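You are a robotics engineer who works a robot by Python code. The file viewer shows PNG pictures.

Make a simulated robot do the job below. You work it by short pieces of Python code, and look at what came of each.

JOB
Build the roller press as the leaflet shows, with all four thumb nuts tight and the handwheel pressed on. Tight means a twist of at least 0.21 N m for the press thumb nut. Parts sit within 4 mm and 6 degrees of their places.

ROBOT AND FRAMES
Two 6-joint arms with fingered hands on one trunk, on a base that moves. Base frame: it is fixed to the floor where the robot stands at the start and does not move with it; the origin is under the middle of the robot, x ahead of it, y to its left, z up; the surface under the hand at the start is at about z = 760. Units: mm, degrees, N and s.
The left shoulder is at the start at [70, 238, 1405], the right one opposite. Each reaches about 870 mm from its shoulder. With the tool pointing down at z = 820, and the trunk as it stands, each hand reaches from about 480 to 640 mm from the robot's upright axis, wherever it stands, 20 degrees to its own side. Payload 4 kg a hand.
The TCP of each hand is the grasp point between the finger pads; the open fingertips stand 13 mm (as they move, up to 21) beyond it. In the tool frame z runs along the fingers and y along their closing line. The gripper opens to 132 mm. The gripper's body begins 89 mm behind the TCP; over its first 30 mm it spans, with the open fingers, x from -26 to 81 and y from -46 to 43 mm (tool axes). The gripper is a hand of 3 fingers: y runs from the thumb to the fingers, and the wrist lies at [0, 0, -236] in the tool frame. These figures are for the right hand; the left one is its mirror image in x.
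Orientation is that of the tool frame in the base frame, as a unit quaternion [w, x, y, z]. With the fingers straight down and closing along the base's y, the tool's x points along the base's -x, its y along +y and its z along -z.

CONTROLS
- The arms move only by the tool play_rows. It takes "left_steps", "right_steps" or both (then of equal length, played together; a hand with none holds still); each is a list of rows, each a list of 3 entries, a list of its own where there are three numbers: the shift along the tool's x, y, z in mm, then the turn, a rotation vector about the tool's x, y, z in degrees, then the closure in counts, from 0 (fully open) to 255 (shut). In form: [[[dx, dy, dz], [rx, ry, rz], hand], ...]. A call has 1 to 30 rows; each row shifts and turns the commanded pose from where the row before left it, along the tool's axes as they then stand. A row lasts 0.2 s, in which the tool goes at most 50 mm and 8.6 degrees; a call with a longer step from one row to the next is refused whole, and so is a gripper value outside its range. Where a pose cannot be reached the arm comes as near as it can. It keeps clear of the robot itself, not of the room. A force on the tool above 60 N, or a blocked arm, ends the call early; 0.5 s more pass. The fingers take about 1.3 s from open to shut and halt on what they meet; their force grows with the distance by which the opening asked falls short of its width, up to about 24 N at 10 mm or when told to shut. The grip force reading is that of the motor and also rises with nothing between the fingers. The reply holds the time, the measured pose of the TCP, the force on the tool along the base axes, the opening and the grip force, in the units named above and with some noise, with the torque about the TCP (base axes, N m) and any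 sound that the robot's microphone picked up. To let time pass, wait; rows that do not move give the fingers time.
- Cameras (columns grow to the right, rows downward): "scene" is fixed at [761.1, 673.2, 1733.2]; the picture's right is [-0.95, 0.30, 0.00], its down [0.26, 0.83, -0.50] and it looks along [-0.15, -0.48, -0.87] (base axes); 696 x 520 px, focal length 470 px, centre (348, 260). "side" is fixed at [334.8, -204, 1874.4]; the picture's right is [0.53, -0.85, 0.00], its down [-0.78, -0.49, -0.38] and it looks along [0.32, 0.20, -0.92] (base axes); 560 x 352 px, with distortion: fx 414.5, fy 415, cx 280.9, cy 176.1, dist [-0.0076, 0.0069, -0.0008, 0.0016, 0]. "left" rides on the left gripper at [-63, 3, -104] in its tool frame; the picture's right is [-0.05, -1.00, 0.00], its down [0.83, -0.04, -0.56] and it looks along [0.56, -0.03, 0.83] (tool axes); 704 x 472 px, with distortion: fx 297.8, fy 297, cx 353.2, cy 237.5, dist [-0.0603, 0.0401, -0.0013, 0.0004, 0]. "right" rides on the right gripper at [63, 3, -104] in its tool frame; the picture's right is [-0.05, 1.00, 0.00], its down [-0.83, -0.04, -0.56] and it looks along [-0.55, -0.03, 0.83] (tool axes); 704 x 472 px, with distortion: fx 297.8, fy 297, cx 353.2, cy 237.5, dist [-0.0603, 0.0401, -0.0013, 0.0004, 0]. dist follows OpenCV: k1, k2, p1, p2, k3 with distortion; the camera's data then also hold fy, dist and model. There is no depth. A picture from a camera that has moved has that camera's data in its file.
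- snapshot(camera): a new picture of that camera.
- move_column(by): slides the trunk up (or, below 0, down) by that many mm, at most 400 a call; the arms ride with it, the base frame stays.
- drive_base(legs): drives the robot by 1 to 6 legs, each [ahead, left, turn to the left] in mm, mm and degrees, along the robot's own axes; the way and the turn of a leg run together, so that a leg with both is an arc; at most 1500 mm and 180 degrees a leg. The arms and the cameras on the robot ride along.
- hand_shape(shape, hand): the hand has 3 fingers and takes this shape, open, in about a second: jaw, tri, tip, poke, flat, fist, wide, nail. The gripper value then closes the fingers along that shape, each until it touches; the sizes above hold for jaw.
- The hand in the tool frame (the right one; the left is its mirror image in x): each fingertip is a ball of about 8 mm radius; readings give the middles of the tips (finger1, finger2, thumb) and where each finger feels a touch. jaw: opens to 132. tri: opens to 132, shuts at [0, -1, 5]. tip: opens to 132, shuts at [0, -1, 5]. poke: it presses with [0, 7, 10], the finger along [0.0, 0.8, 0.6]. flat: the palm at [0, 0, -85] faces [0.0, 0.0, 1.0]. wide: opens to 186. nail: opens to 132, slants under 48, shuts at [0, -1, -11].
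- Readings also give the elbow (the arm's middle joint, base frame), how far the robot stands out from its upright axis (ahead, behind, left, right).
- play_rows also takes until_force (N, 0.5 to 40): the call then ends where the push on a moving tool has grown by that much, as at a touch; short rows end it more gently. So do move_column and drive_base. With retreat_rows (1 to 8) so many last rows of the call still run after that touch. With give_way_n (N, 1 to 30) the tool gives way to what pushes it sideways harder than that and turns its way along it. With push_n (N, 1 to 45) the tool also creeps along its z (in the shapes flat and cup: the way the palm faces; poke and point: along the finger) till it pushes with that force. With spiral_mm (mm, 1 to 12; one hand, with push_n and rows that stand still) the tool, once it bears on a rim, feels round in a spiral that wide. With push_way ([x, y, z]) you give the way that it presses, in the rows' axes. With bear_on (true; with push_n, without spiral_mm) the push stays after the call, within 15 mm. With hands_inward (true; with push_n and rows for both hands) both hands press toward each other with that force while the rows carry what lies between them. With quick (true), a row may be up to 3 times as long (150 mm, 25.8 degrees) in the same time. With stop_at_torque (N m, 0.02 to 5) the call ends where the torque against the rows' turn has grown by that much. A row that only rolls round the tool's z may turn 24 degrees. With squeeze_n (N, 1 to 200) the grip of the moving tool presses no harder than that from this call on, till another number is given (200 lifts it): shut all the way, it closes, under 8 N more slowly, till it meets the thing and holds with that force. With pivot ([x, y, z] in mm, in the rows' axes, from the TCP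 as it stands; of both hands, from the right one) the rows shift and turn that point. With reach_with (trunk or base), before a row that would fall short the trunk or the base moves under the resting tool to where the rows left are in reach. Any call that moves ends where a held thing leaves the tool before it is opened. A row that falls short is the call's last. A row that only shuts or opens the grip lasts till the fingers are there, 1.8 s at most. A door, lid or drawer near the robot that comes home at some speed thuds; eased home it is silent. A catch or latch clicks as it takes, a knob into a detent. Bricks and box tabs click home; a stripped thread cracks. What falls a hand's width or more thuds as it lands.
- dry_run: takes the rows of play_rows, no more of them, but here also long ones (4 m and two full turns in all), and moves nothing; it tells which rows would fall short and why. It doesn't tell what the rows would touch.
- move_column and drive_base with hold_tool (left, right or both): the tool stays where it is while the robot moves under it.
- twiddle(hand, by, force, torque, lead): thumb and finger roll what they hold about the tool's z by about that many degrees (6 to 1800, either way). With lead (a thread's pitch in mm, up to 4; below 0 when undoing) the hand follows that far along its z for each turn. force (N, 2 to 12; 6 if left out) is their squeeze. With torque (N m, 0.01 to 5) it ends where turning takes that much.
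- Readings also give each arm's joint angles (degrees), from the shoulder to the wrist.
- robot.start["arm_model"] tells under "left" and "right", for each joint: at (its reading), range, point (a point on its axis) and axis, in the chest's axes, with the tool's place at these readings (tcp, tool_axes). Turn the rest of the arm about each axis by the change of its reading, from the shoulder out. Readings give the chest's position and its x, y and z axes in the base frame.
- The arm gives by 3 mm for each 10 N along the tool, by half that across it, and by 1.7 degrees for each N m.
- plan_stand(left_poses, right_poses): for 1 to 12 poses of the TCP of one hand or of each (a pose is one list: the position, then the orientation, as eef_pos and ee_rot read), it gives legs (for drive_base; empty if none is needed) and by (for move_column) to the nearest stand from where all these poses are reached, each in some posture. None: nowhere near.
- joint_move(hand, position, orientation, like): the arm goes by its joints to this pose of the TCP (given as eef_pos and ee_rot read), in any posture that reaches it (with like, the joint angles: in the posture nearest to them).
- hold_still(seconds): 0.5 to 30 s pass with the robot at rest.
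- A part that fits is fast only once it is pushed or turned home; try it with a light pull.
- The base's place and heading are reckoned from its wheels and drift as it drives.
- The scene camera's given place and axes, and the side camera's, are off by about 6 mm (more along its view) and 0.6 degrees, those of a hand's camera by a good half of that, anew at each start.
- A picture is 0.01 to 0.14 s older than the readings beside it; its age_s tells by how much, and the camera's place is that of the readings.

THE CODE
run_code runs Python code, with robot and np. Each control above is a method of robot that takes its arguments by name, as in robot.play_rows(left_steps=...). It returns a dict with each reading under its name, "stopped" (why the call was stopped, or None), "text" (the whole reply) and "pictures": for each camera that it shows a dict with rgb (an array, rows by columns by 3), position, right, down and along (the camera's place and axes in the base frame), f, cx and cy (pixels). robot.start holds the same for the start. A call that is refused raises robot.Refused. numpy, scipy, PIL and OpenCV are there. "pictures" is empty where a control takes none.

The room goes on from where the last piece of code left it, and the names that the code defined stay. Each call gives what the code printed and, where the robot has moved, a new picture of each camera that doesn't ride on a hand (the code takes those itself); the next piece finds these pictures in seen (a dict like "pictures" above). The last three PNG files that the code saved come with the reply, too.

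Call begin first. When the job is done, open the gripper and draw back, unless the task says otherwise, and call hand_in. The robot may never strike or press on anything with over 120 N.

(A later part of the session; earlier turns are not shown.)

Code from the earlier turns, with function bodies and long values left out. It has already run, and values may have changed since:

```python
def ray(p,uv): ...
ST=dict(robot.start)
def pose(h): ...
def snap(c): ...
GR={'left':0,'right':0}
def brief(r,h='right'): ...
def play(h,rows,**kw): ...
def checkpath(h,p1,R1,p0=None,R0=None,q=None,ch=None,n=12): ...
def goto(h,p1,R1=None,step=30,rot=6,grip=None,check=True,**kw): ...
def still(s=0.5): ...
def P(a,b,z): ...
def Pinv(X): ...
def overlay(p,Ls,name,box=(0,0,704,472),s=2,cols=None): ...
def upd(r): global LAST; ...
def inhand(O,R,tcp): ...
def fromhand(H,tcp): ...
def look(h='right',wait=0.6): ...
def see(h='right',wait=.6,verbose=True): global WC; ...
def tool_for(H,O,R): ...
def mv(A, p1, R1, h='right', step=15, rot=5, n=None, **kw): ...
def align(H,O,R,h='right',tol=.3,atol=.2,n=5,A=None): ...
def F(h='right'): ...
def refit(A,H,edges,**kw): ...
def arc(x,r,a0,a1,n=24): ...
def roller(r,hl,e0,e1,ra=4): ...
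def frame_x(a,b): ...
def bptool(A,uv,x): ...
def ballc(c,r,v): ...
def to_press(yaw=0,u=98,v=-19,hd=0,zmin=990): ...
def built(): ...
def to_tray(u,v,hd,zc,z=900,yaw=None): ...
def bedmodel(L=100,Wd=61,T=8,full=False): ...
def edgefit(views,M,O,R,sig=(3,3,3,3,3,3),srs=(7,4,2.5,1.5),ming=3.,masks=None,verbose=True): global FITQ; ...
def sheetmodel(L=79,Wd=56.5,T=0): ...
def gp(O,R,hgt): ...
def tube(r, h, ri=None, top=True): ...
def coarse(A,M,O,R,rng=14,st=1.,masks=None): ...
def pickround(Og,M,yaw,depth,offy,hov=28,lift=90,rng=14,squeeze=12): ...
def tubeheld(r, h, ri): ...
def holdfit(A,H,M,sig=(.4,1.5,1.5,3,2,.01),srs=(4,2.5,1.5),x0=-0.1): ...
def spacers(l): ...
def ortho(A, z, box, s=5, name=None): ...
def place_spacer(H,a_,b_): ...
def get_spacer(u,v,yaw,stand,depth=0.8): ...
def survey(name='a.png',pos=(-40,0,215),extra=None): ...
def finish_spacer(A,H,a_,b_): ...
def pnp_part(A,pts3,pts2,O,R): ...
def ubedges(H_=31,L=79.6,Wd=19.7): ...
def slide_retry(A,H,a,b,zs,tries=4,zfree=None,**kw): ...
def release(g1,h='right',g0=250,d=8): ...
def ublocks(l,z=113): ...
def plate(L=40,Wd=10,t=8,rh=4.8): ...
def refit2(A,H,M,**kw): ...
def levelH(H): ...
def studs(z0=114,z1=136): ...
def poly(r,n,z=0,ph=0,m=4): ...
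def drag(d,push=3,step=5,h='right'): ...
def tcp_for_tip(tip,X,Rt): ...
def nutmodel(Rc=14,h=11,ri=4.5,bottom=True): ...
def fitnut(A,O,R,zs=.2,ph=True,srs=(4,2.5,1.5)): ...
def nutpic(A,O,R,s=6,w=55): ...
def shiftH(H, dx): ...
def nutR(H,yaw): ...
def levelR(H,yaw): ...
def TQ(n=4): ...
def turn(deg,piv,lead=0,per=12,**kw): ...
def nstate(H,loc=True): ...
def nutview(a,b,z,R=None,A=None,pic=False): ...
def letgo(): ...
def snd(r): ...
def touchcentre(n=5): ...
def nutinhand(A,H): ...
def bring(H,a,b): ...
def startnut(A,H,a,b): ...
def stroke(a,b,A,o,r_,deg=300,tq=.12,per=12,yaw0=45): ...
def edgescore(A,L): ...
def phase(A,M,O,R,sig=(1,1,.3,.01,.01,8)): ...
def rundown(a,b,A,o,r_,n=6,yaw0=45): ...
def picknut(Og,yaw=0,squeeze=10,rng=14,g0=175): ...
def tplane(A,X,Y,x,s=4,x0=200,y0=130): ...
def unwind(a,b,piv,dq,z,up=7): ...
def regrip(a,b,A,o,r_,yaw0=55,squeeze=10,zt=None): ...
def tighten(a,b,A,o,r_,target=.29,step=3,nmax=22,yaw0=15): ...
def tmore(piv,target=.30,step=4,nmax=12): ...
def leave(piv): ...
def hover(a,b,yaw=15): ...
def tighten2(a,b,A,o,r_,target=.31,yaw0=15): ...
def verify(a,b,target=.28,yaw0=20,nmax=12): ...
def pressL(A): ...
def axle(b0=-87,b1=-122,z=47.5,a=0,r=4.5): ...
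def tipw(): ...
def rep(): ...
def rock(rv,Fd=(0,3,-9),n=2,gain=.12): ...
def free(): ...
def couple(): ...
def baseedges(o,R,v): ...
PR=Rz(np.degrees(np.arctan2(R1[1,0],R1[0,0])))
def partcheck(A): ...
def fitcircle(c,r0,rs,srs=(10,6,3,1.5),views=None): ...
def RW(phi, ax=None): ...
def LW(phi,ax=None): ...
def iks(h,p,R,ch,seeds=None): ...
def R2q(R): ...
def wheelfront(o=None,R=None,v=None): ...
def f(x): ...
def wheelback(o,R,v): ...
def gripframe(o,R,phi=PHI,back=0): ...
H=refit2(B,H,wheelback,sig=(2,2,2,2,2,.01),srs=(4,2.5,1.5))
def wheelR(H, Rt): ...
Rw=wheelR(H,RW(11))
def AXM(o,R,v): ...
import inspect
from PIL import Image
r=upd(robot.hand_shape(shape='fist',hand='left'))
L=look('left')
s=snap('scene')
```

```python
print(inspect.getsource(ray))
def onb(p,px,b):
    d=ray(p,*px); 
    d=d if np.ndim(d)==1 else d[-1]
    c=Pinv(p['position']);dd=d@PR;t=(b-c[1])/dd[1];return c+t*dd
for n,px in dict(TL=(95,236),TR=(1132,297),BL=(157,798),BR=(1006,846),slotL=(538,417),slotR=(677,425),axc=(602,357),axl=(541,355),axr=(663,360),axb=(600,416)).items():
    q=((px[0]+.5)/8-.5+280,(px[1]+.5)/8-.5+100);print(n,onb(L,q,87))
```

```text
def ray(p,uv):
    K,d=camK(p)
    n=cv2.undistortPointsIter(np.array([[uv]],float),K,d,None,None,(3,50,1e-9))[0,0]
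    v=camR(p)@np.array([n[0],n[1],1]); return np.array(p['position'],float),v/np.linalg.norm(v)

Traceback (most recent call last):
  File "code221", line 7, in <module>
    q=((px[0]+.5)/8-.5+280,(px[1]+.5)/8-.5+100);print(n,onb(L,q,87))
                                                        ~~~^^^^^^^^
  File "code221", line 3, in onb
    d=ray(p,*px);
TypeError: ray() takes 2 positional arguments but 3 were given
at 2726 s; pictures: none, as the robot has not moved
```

```python
def onb(p,px,b):
    d=ray(p,px)[1]
    c=Pinv(p['position']);dd=d@PR;t=(b-c[1])/dd[1];return c+t*dd
for n,px in dict(TL=(95,236),TR=(1132,297),BL=(157,798),BR=(1006,846),slotL=(538,417),slotR=(677,425),axc=(602,357),axl=(541,355),axr=(663,360),axb=(600,416)).items():
    q=((px[0]+.5)/8-.5+280,(px[1]+.5)/8-.5+100);print(n,onb(L,q,87))
```

```text
TL [37.94 87.   53.7 ]
TR [-42.7   87.    53.48]
BL [37.91 87.   -4.07]
BR [-43.31  87.    -4.71]
slotL [ 3.21 87.   39.64]
slotR [-8.17 87.   39.6 ]
axc [-1.7  87.   45.48]
axl [ 3.17 87.   45.36]
axr [-6.59 87.   45.52]
axb [-1.84 87.   40.05]
at 2726 s; pictures: none, as the robot has not moved
```

```python
B=see('right');H2=refit2(B,H,wheelback,sig=(1,1,1,1,1,.01),srs=(2.5,1.5));print(H[0])
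B=align(H,P(0.4,-127,48.7),Rw,tol=.45,atol=.35,n=4)
still(1);F0=F('right');print('F0',F0)
r=mv(B,*tool_for(H,P(0.4,-112,48.7),Rw),step=1,until_force=3);brief(r)
B=see('right');o,r_=fromhand(H,B['tcp']);print(Pinv(o),r_[:,2]@PR,F('right')-F0)
overlay(B,pressL(B),'b.png')
```

```text
locate n 22 med 0.04 shift at tcp [ 3.91 -1.46 -0.28] rot [ 0.04 -0.01  0.09]
fit [ 0.06 -0.1  -0.08 -0.03 -0.01 -0.  ] n 112 med 0.22
  H [ 3.56  1.06 19.27] axes [ 0.01  1.   -0.  ] [ 0.19 -0.    0.98]
[ 3.47  1.   19.37]
  err [ -0.98 -11.15   1.19] [0.04 0.01 0.4 ]
  err [ 0.   -0.41  0.49] [ 0.07  0.1  -0.08]
F0 [-0.09  0.19 -2.1 ]
t=2732.3 stop=None p=[ 732.8 -276.9  819.8] uvz=[ 582.16 -524.18  819.8 ] F=[1.3, -0.3, -4.0] T=[-0.03, -0.01, 0.01] w=78.1 g=23.9
   right_touch [[11.1, 43.9, 4.9], [-9.8, 45.8, 5.3], [1.1, -45.2, 2.6]]
locate n 16 med 0.05 shift at tcp [ 1.53 -1.34  0.61] rot [ 0.   -0.06  0.18]
[   0.56 -110.76   48.07] [0. 1. 0.] [ 0.46 -0.64 -1.95]
at 2733 s; pictures: scene, side, b.png
```

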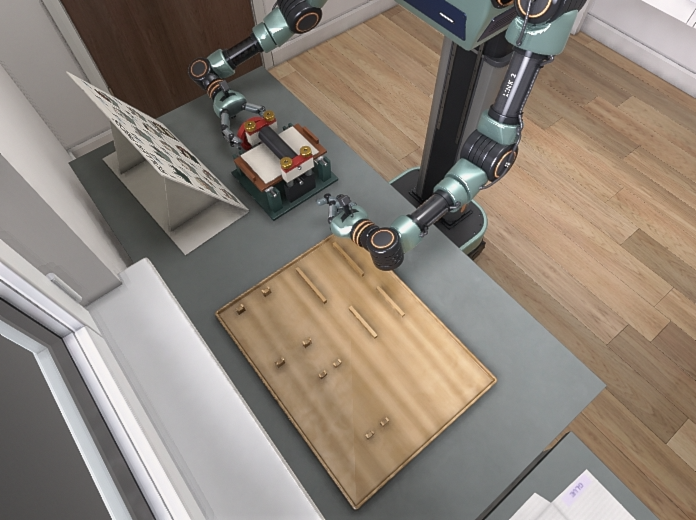

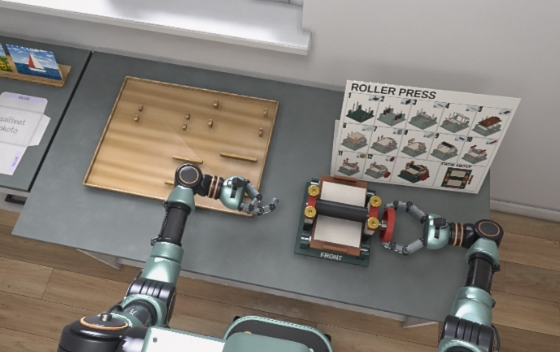

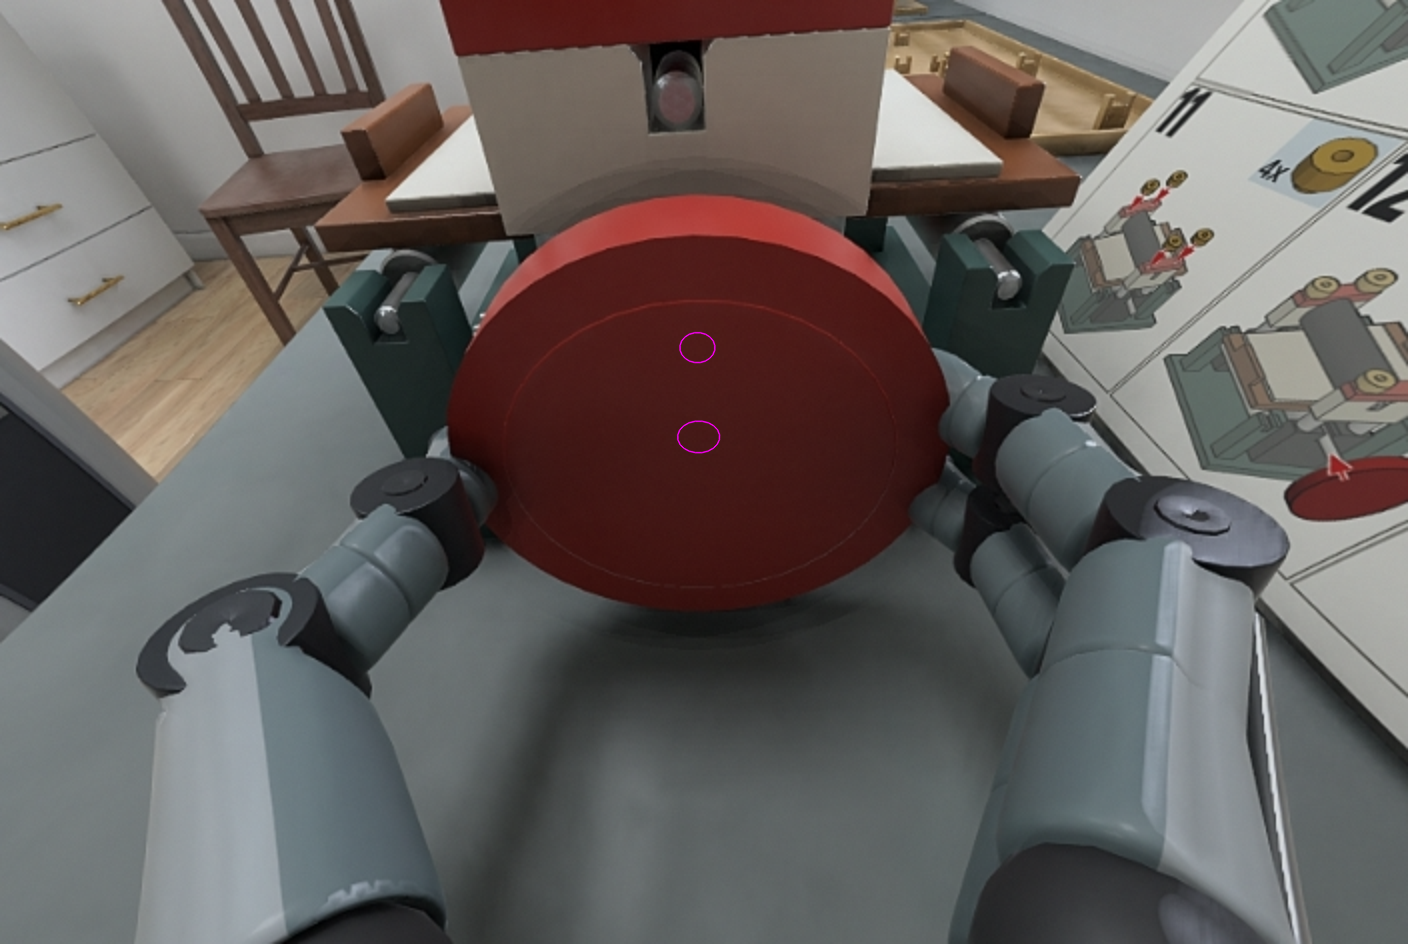

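```python
print(r['text'][-700:])
H2=refit2(B,H,wheelback,sig=(2,2,2,2,2,.01),srs=(4,2.5,1.5));o,r_=fromhand(H2,B['tcp']);print(Pinv(o),r_[:,2]@PR)
L2=look('left');print(F('right'),ST['right_width'])
a=Image.fromarray(L['rgb']).crop((280,100,440,220)).resize((640,480),Image.BICUBIC);b=Image.fromarray(L2['rgb']).crop((280,100,440,220)).resize((640,480),Image.BICUBIC)
s=snap('side');c=Image.fromarray(s['rgb']).crop((340,180,440,255)).resize((640,480),Image.BICUBIC)
I=Image.new('RGB',(1280,960));I.paste(a,(0,0));I.paste(b,(640,0));I.paste(c,(0,480));I.save('l.png')
```

```text
t_torque: [-0.03, -0.01, 0.01]
right_width: 78.1
right_grip_force: 23.9
right_shape: jaw
right_fingertips: [[12.1, 48.0, 4.6], [-12.4, 49.0, 5.5], [-0.2, -49.1, 3.4]]
right_touch: [[11.1, 43.9, 4.9], [-9.8, 45.8, 5.3], [1.1, -45.2, 2.6]]
right_joint angles: [22.4, 23.2, 0.0, 44.8, 96.3, -102.4, -23.1]
right_elbow: [528.8, -501.8, 998.7]
right joints allow a turn about the tool's z of: [190.0, -150.0]
trunk travel left (down, up): [-705.0, 235.0]
robot x, y, heading: [199.9, -237.8, 21.6]
stands out: [556.0, 249.0, 345.0, 509.0]
chest position: [203.0, -238.7, 1259.5]
chest axes: [[0.9308, 0.3655, -0.0028], [-0.3655, 0.9308, 0.0008], [0.0029, 0.0003, 1.0]]
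stops so far: 2, the hardest at 61 N
fit [-0.07 -0.44 -0.33 -0.25  0.15 -0.  ] n 113 med 0.23
  H [ 3.84  0.92 18.97] axes [ 0.01  1.   -0.01] [0.19 0.   0.98]
[   0.48 -111.09   48.52] [ 0.  1. -0.]
[ 0.16 -0.49 -3.55] 78.1
at 2734 s; pictures: scene, side, l.png
```

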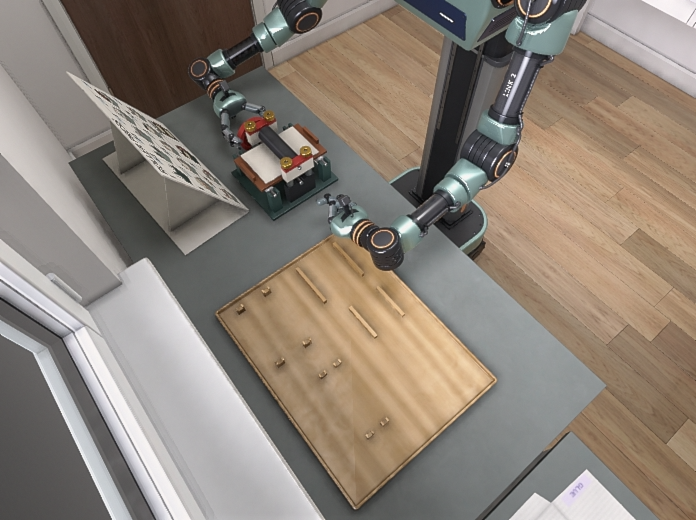

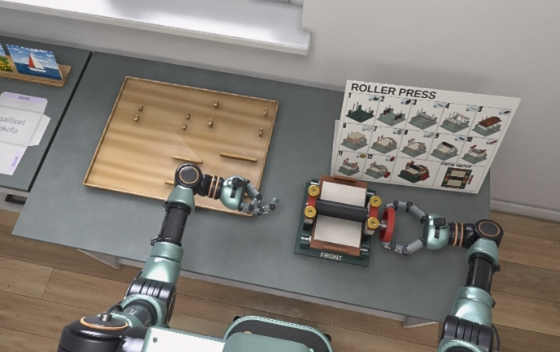

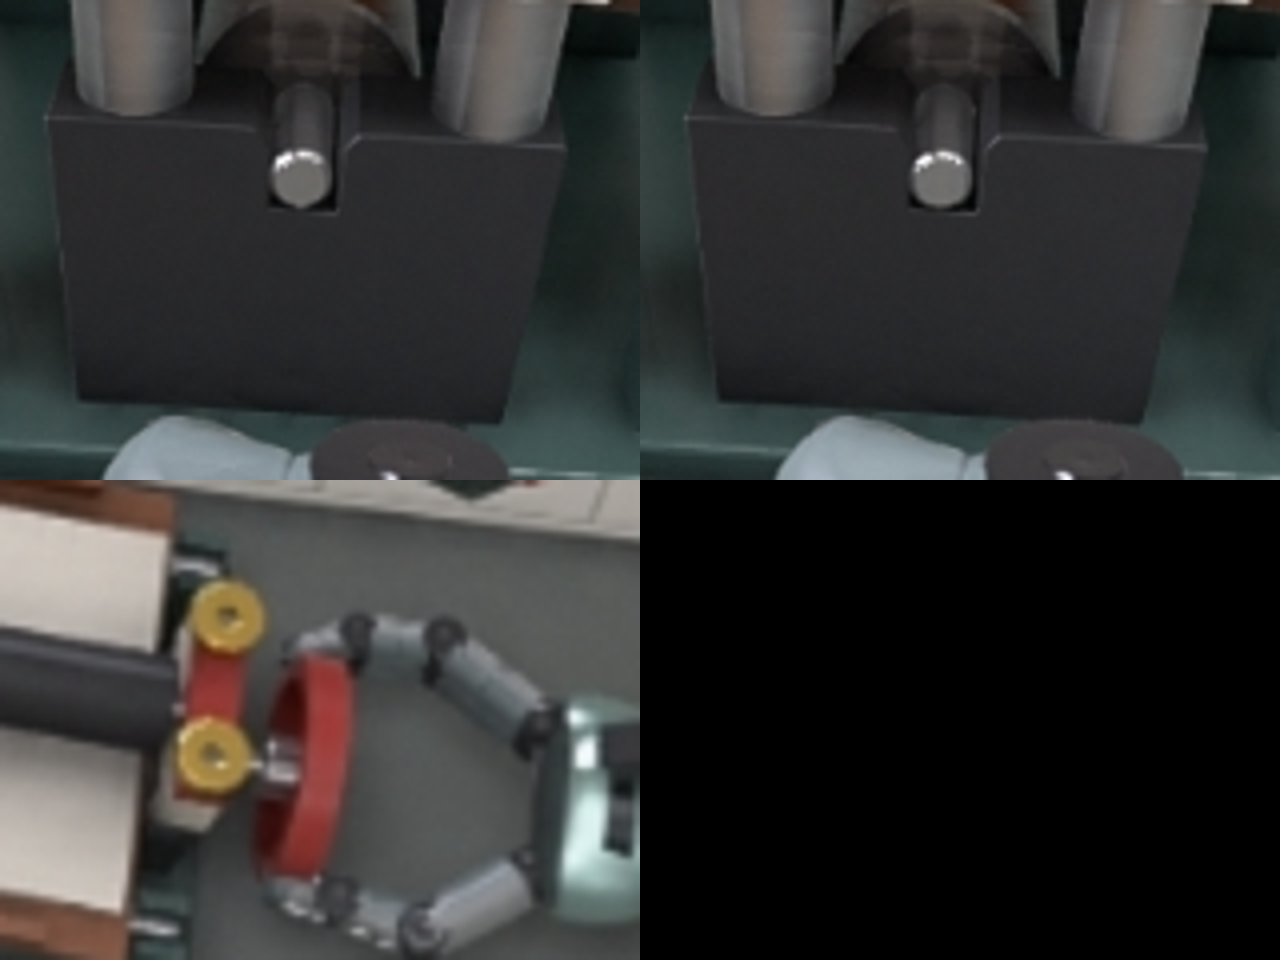

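```python
Rl=LW(15)
def lt(b): return P(-1.7,b+8,45.5)-Rl@np.array([0,0,-4.5])
GR['left']
r=mv(L2,lt(102),Rl,'left',step=10,until_force=3);brief(r,'left')
L3=look('left');FL0=F('left');print(Pinv(L3['tcp'][0]),FL0)
overlay(L3,axle(87,95),'l.png')
```

```text
t=2736.7 stop=None p=[645.  -57.6 819.5] uvz=[ 580.02 -287.96  819.5 ] F=[0.5, 0.2, -0.1] T=[0.01, 0.02, -0.01] w=0.1 g=0.1
   right_touch [[11.3, 43.6, 4.6], [-10.6, 46.5, 5.1], [1.5, -44.9, 1.9]]
[ -2.58 106.61  46.36] [ 0.04 -0.08  0.09]
at 2737 s; pictures: scene, side, l.png
```

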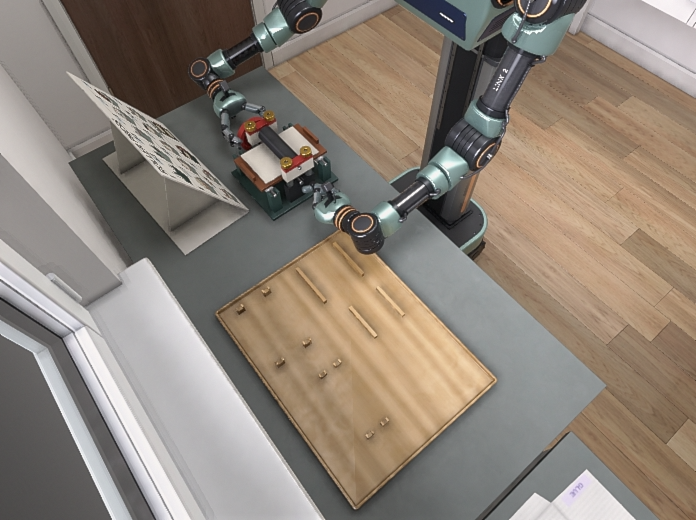

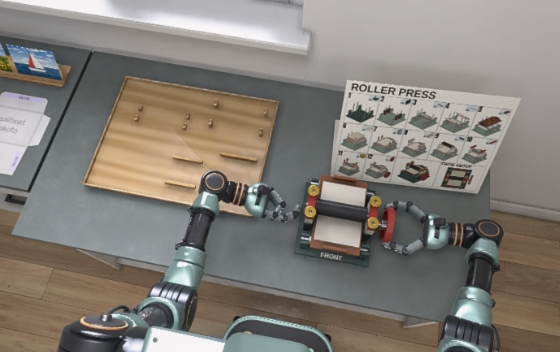

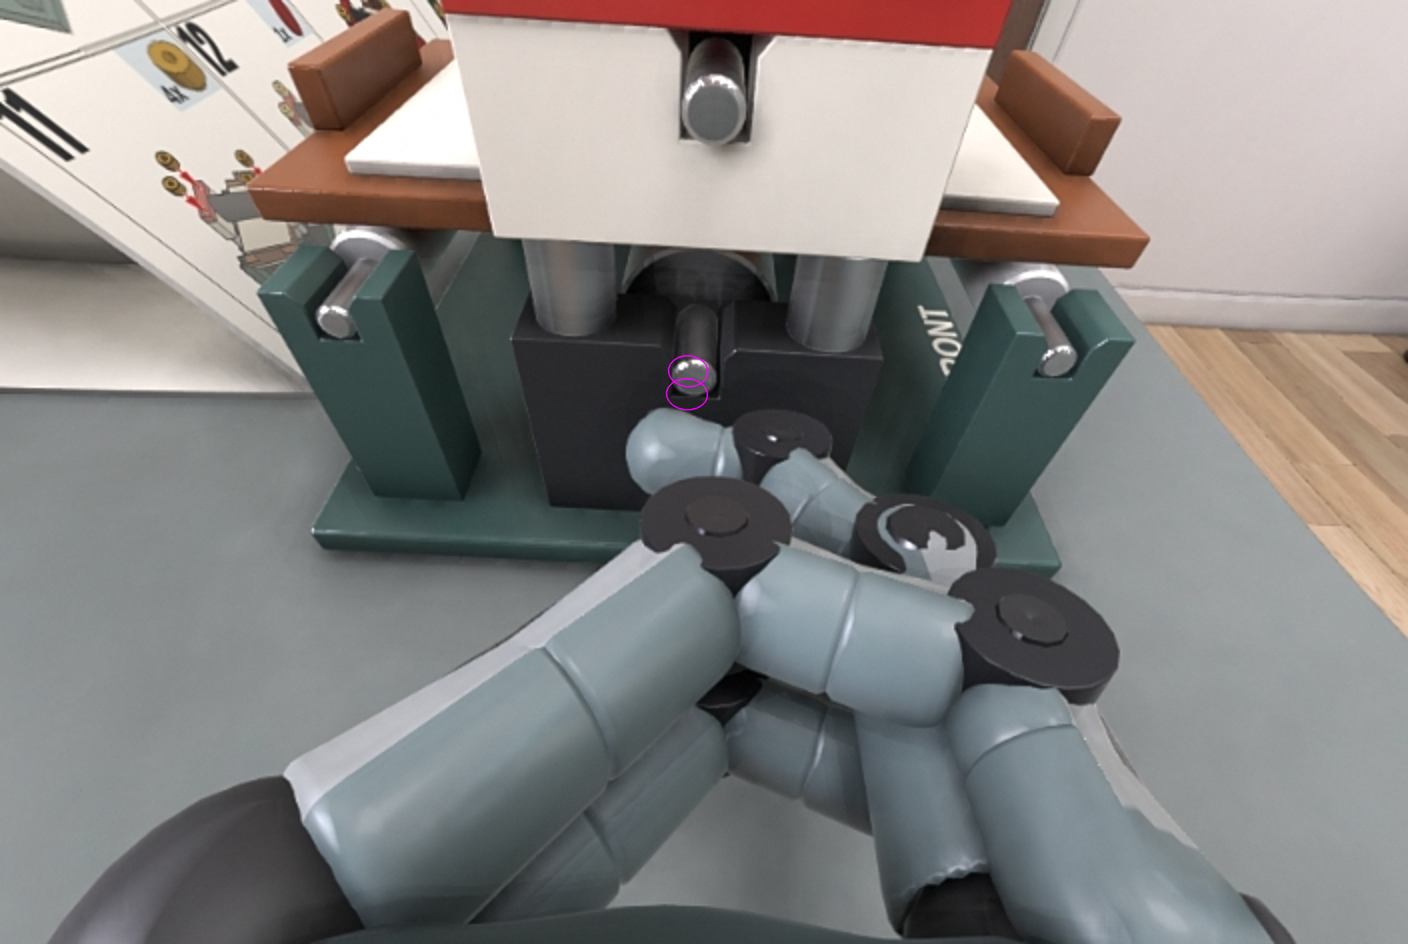

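```python
print(ST['left_fingertips'])
r=mv(L3,lt(83),Rl,'left',step=1,until_force=2.5);brief(r,'left')
L4=look('left');print(Pinv(L4['tcp'][0]),F('left')-FL0,ST.get('left_touch'),ST['left_fingertips'])
overlay(L4,axle(87,95),'l.png')
```

```text
[[-12.5, -32.6, -86.7], [11.5, -34.5, -86.9], [-0.8, 5.2, -5.5]]
t=2741.2 stop=stopped in row 17 (left hand): the force on the tool changed by as much as was asked; the commanded pose now lies on the row's line, as far along as the tool got p=[649.9 -69.8 817. ] uvz=[ 580.15 -301.11  817.  ] F=[-1.8, 1.5, 0.4] T=[-0.01, -0.03, 0.04] w=0.1 g=0.0
   left_touch [None, None, [-5.4, 12.3, 2.9]]
   right_touch [[11.5, 44.1, 4.8], [-10.1, 46.6, 4.9], [1.4, -45.1, 1.2]]
[-1.78 92.32 45.55] [-0.58  2.18  0.09] [None, None, [-5.5, 12.6, 3.1]] [[-12.5, -32.6, -86.7], [11.5, -34.5, -86.9], [0.3, 6.1, -6.4]]
at 2742 s; pictures: scene, side, l.png
```

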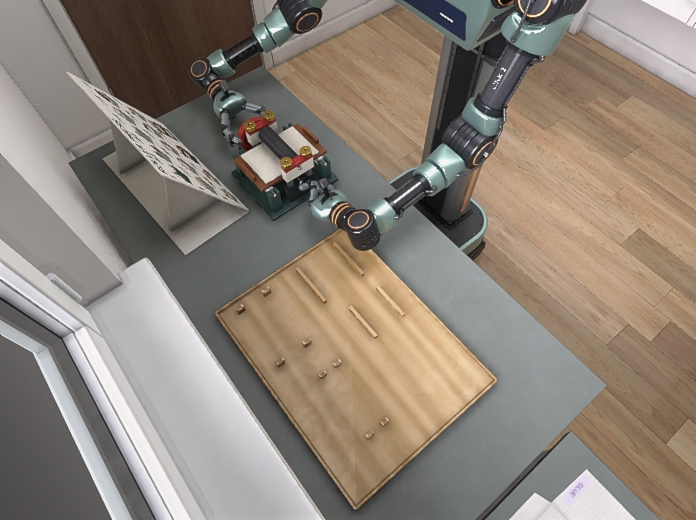

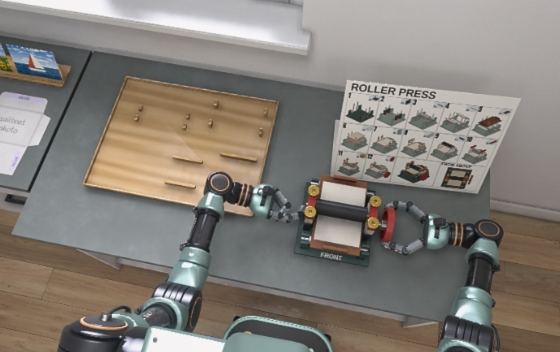

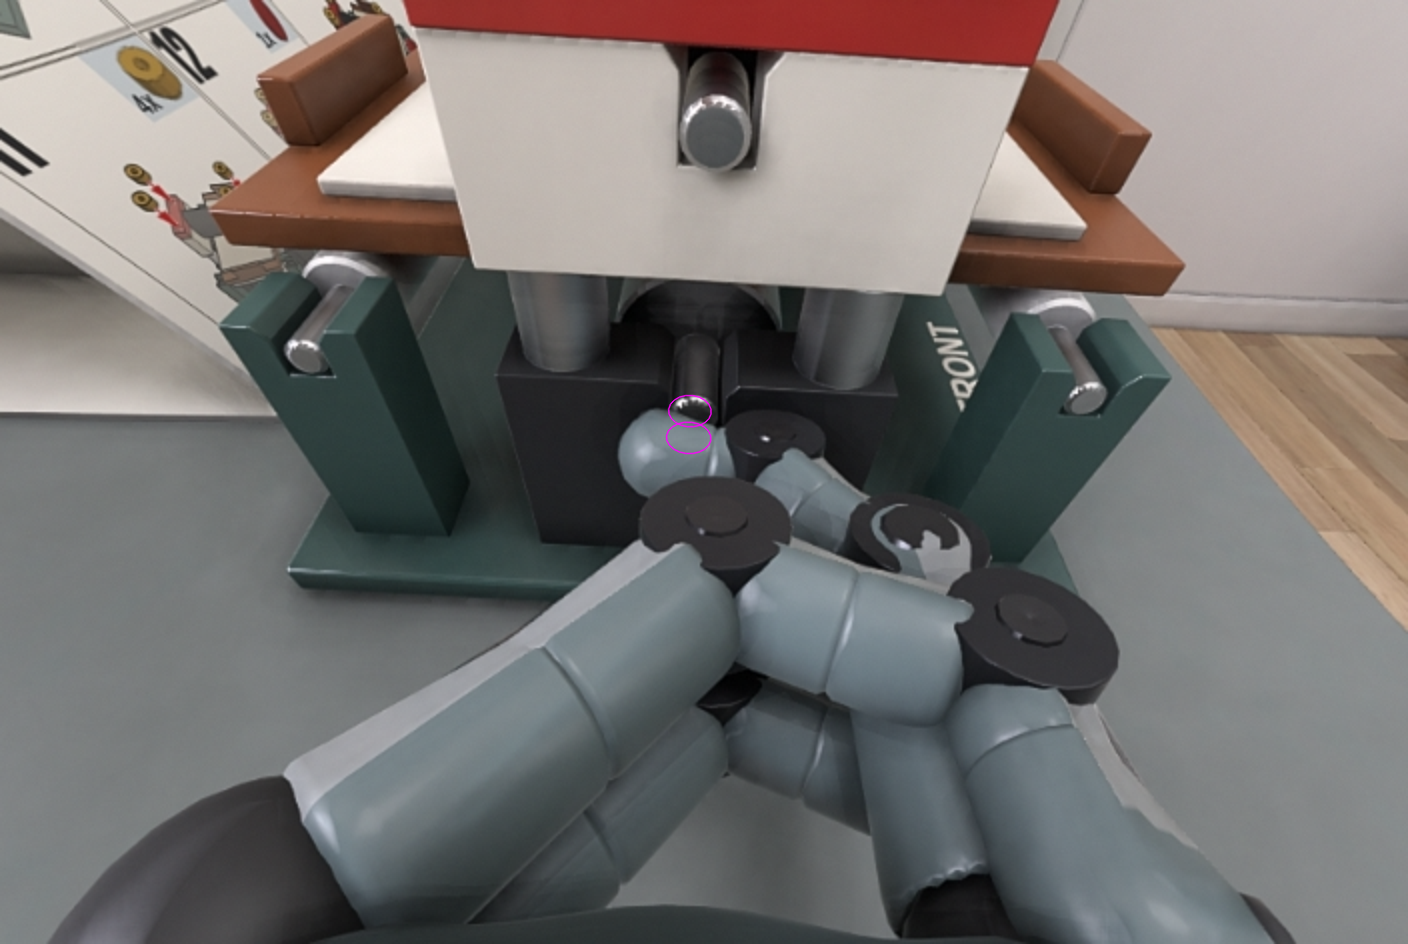

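```python
def state(tag=''):
    global B,H2
    B=see('right',verbose=False)
    o,r_=edgefit(B,wheelback,*fromhand(H2,B['tcp']),sig=(2,2,2,2,2,.01),srs=(4,2.5,1.5),verbose=False);H2=inhand(o,r_,B['tcp'])
    print(tag,'tcp',Pinv(pose('right')[0]),'wheel',Pinv(o),(r_[:,2]@PR).round(3),'H',H2[0],'FR',F('right')-F0,'FL',F('left')-FL0,'w',ST['right_width'],'Ltcp',Pinv(pose('left')[0]),'Lthumb',ST['left_fingertips'][2])
def bstep(h,d,n):
    R=pose(h)[1];return [[list(R.T@(PR@np.array(d,float))),[0,0,0],GR[h]]]*n
state()
r=play('right',bstep('right',(0,.7,0),20),until_force=7);brief(r);snd(r)
state()
overlay(B,pressL(B),'b.png')
```

```text
tcp [  -2.99 -129.22   46.6 ] wheel [   0.33 -110.93   48.61] [ 0.  1. -0.] H [ 3.91  0.9  18.97] FR [ 0.22 -0.28 -1.63] FL [-0.1   1.57 -0.3 ] w 77.8 Ltcp [-2.28 93.24 43.8 ] Lthumb [0.3, 6.1, -6.4]
  !! heard: snap
t=2746.9 stop=stopped in row 20 (right hand): the force on the tool changed by as much as was asked; the commanded pose now lies on the row's line, as far along as the tool got p=[ 728.4 -266.8  819. ] uvz=[ 581.73 -513.17  819.  ] F=[1.7, -2.0, -3.6] T=[0.0, -0.02, 0.0] w=77.6 g=24.0
   left_touch [None, None, [-3.0, 4.9, 2.7]]
   right_touch [[11.1, 44.2, 4.7], [-9.9, 45.9, 5.3], [1.3, -44.8, 2.0]]
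   heard snap
 tcp [  -3.47 -118.36   45.9 ] wheel [  -0.59 -101.41   48.19] [ 0.01  1.   -0.  ] H [ 3.98  1.09 18.73] FR [ 0.23 -2.52 -1.52] FL [0.57 2.13 0.49] w 77.6 Ltcp [-0.23 96.19 45.1 ] Lthumb [-0.3, 6.4, -5.2]
at 2748 s; pictures: scene, side, b.png
```

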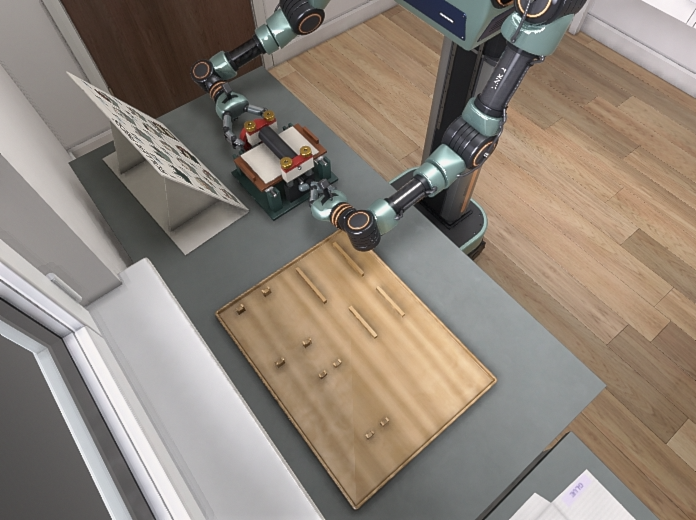

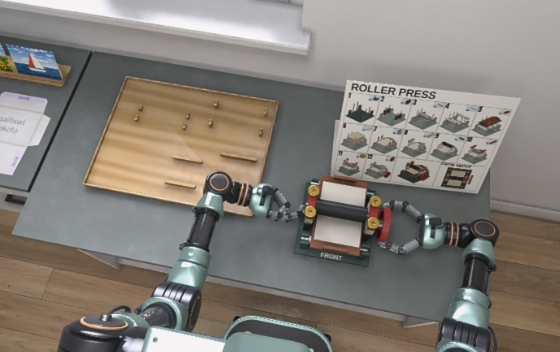

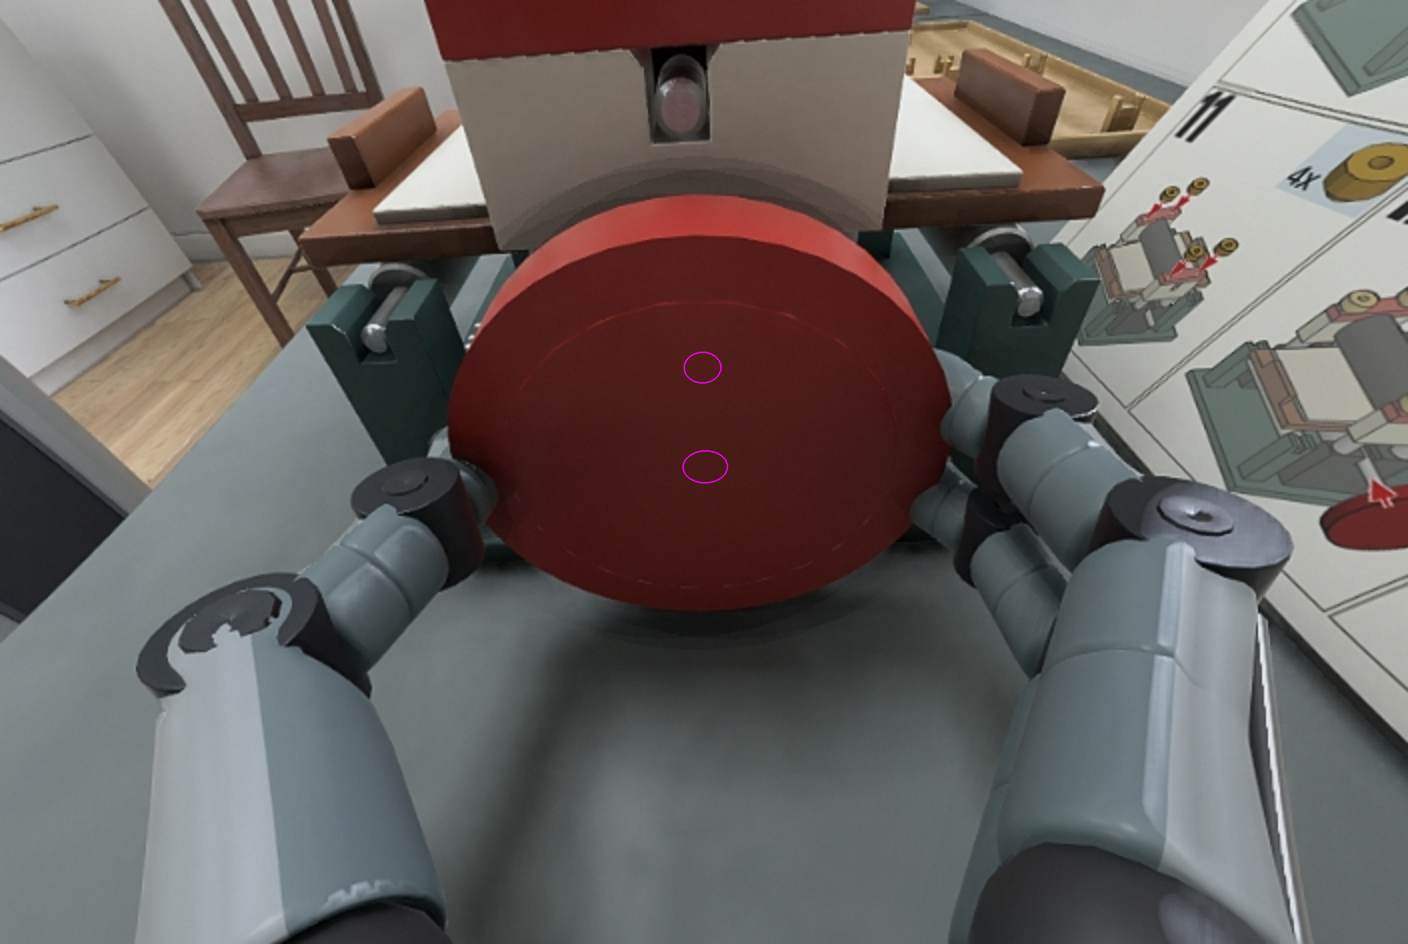

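```python
print(r['text'][:300])
L5=look('left');overlay(L5,[],'l.png')
s=snap('side');Image.fromarray(s['rgb']).crop((280,160,440,280)).resize((1280,960),Image.BICUBIC).save('s.png')
```

```text
t: 2746.9
left_eef_pos: [650.9, -66.7, 818.2]
left_ee_rot: [0.504, 0.445, 0.657, -0.343]
left_wrist_force: [-0.8, 1.8, 0.3]
left_ft_torque: [0.01, 0.04, 0.02]
left_width: 0.1
left_grip_force: 0.1
left_shape: fist
left_fingertips: [[-12.5, -32.6, -86.7], [11.5, -34.5, -86.9], [-0.3, 6.4, -5.2]]
left_
at 2748 s; pictures: scene, side, l.png, s.png
```

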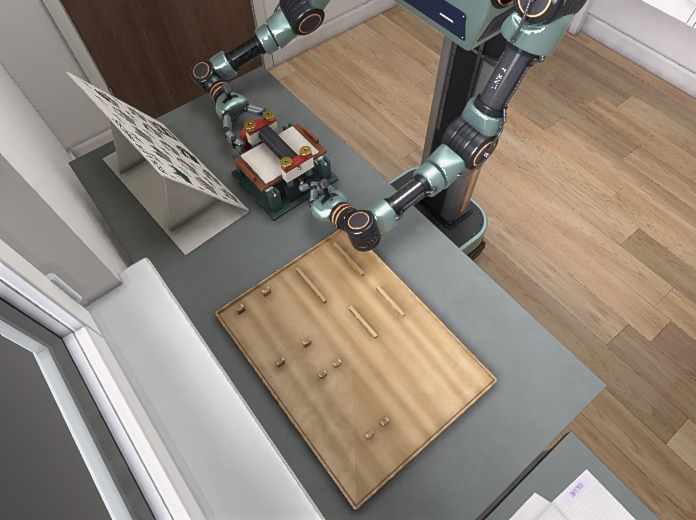

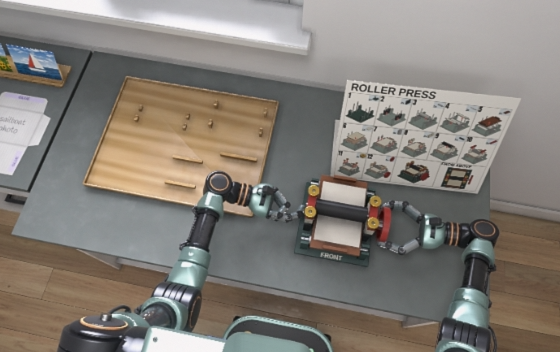

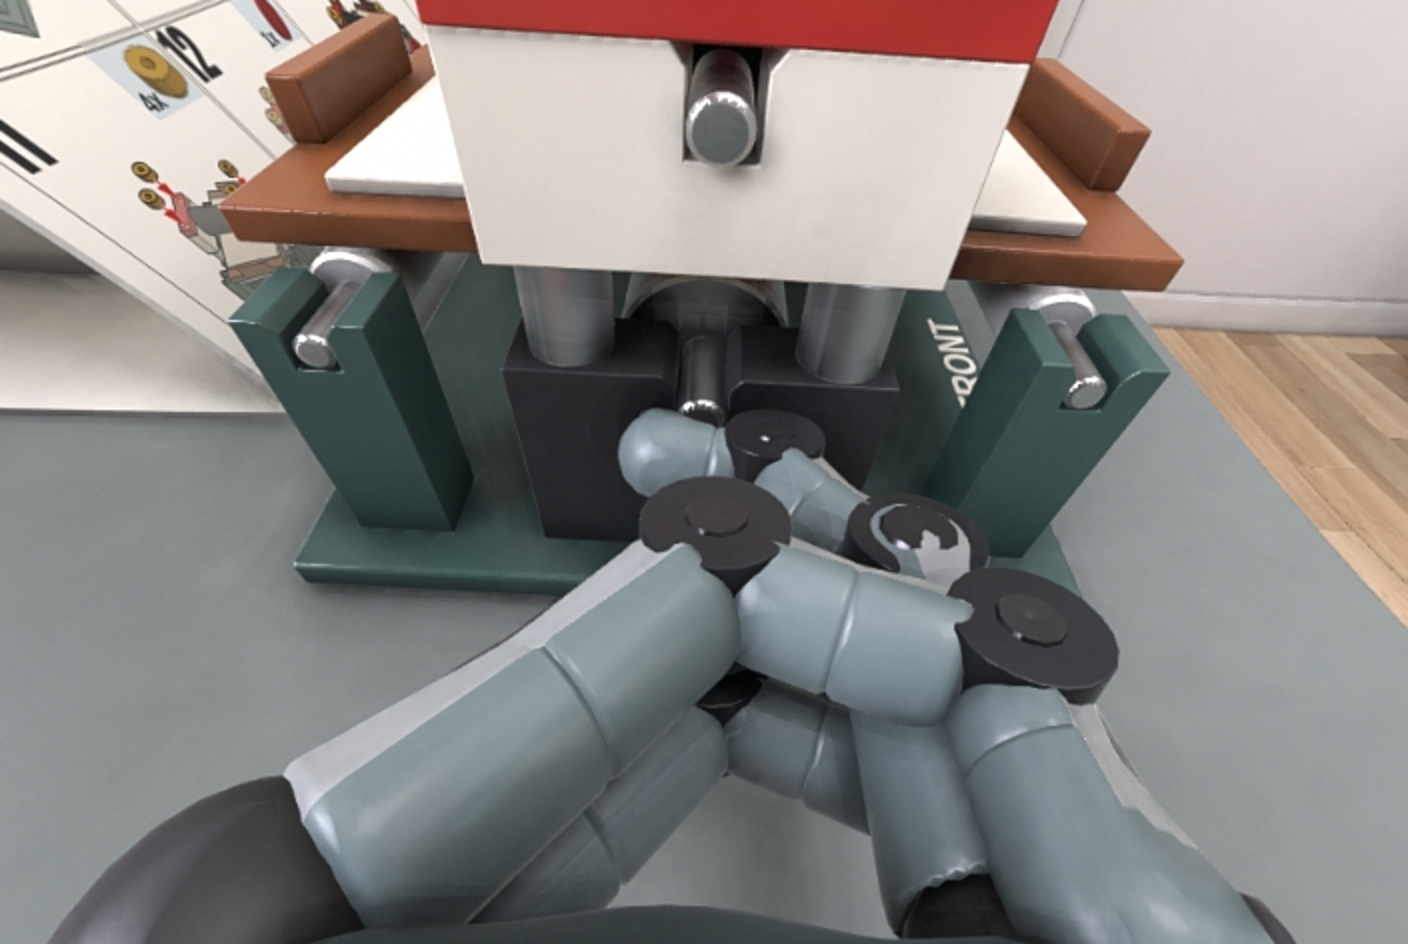

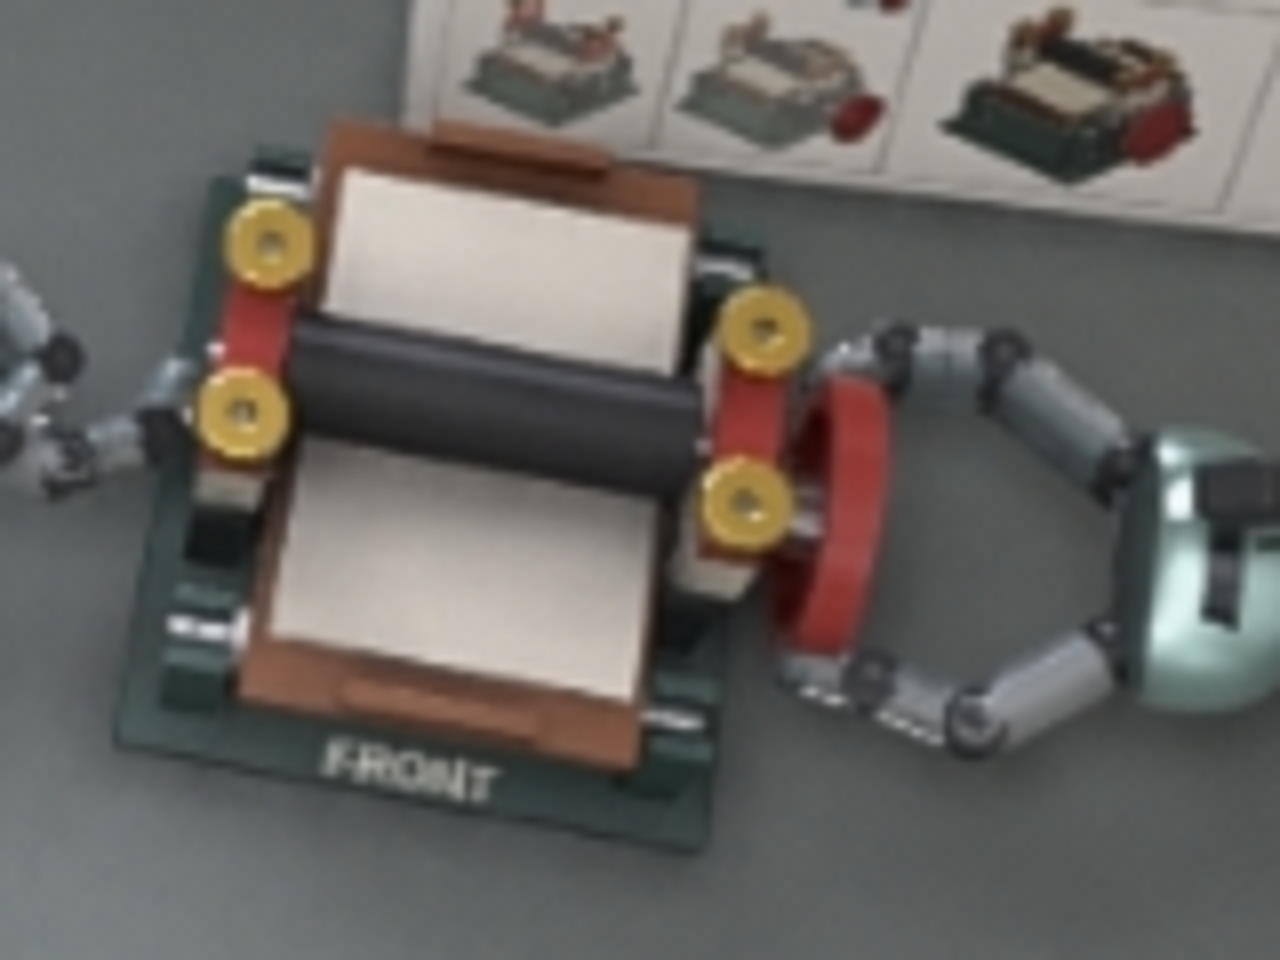

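```python
def both(dr,dl,n,**kw):
    r=upd(robot.play_rows(right_steps=bstep('right',(0,dr,0),n),left_steps=bstep('left',(0,dl,0),n),**kw));snd(r);return r
for i in range(4):
    r=both(.4,-.4,4)
    state(f'{i} {r["stopped"]}')
    if abs((F('right')-F0)[1])>15: break
L5=look('left');overlay(L5,[],'l.png');overlay(B,pressL(B),'b.png')
```

```text
0 None tcp [  -2.95 -118.13   45.8 ] wheel [  -0.27 -101.53   48.13] [ 0.  1. -0.] H [ 3.99  0.96 18.44] FR [-0.4  -4.06 -1.77] FL [0.16 4.79 0.52] w 77.1 Ltcp [-0.42 94.65 44.3 ] Lthumb [0.6, 6.8, -5.6]
1 None tcp [  -3.09 -117.97   45.8 ] wheel [  -0.37 -101.43   48.07] [ 0.01  1.   -0.  ] H [ 3.96  0.97 18.33] FR [-0.52 -7.1  -2.07] FL [-0.13  7.25 -0.55] w 77.1 Ltcp [-0.38 94.74 44.5 ] Lthumb [0.6, 6.8, -5.6]
2 None tcp [  -3.26 -118.11   45.8 ] wheel [  -0.49 -101.85   48.1 ] [ 0.01  1.   -0.  ] H [ 3.94  0.98 18.07] FR [ -0.53 -10.51  -2.24] FL [-0.1  11.72 -0.73] w 77.0 Ltcp [-0.4  94.43 44.5 ] Lthumb [0.6, 6.8, -5.6]
3 None tcp [  -3.33 -117.76   45.8 ] wheel [  -0.54 -101.67   48.05] [ 0.01  1.   -0.  ] H [ 3.91  0.96 17.92] FR [ -0.21 -13.58  -2.29] FL [ 0.55 13.33  1.3 ] w 76.9 Ltcp [-2.7 94.6 44.3] Lthumb [0.6, 6.8, -5.6]
at 2756 s; pictures: scene, side, l.png, b.png
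```

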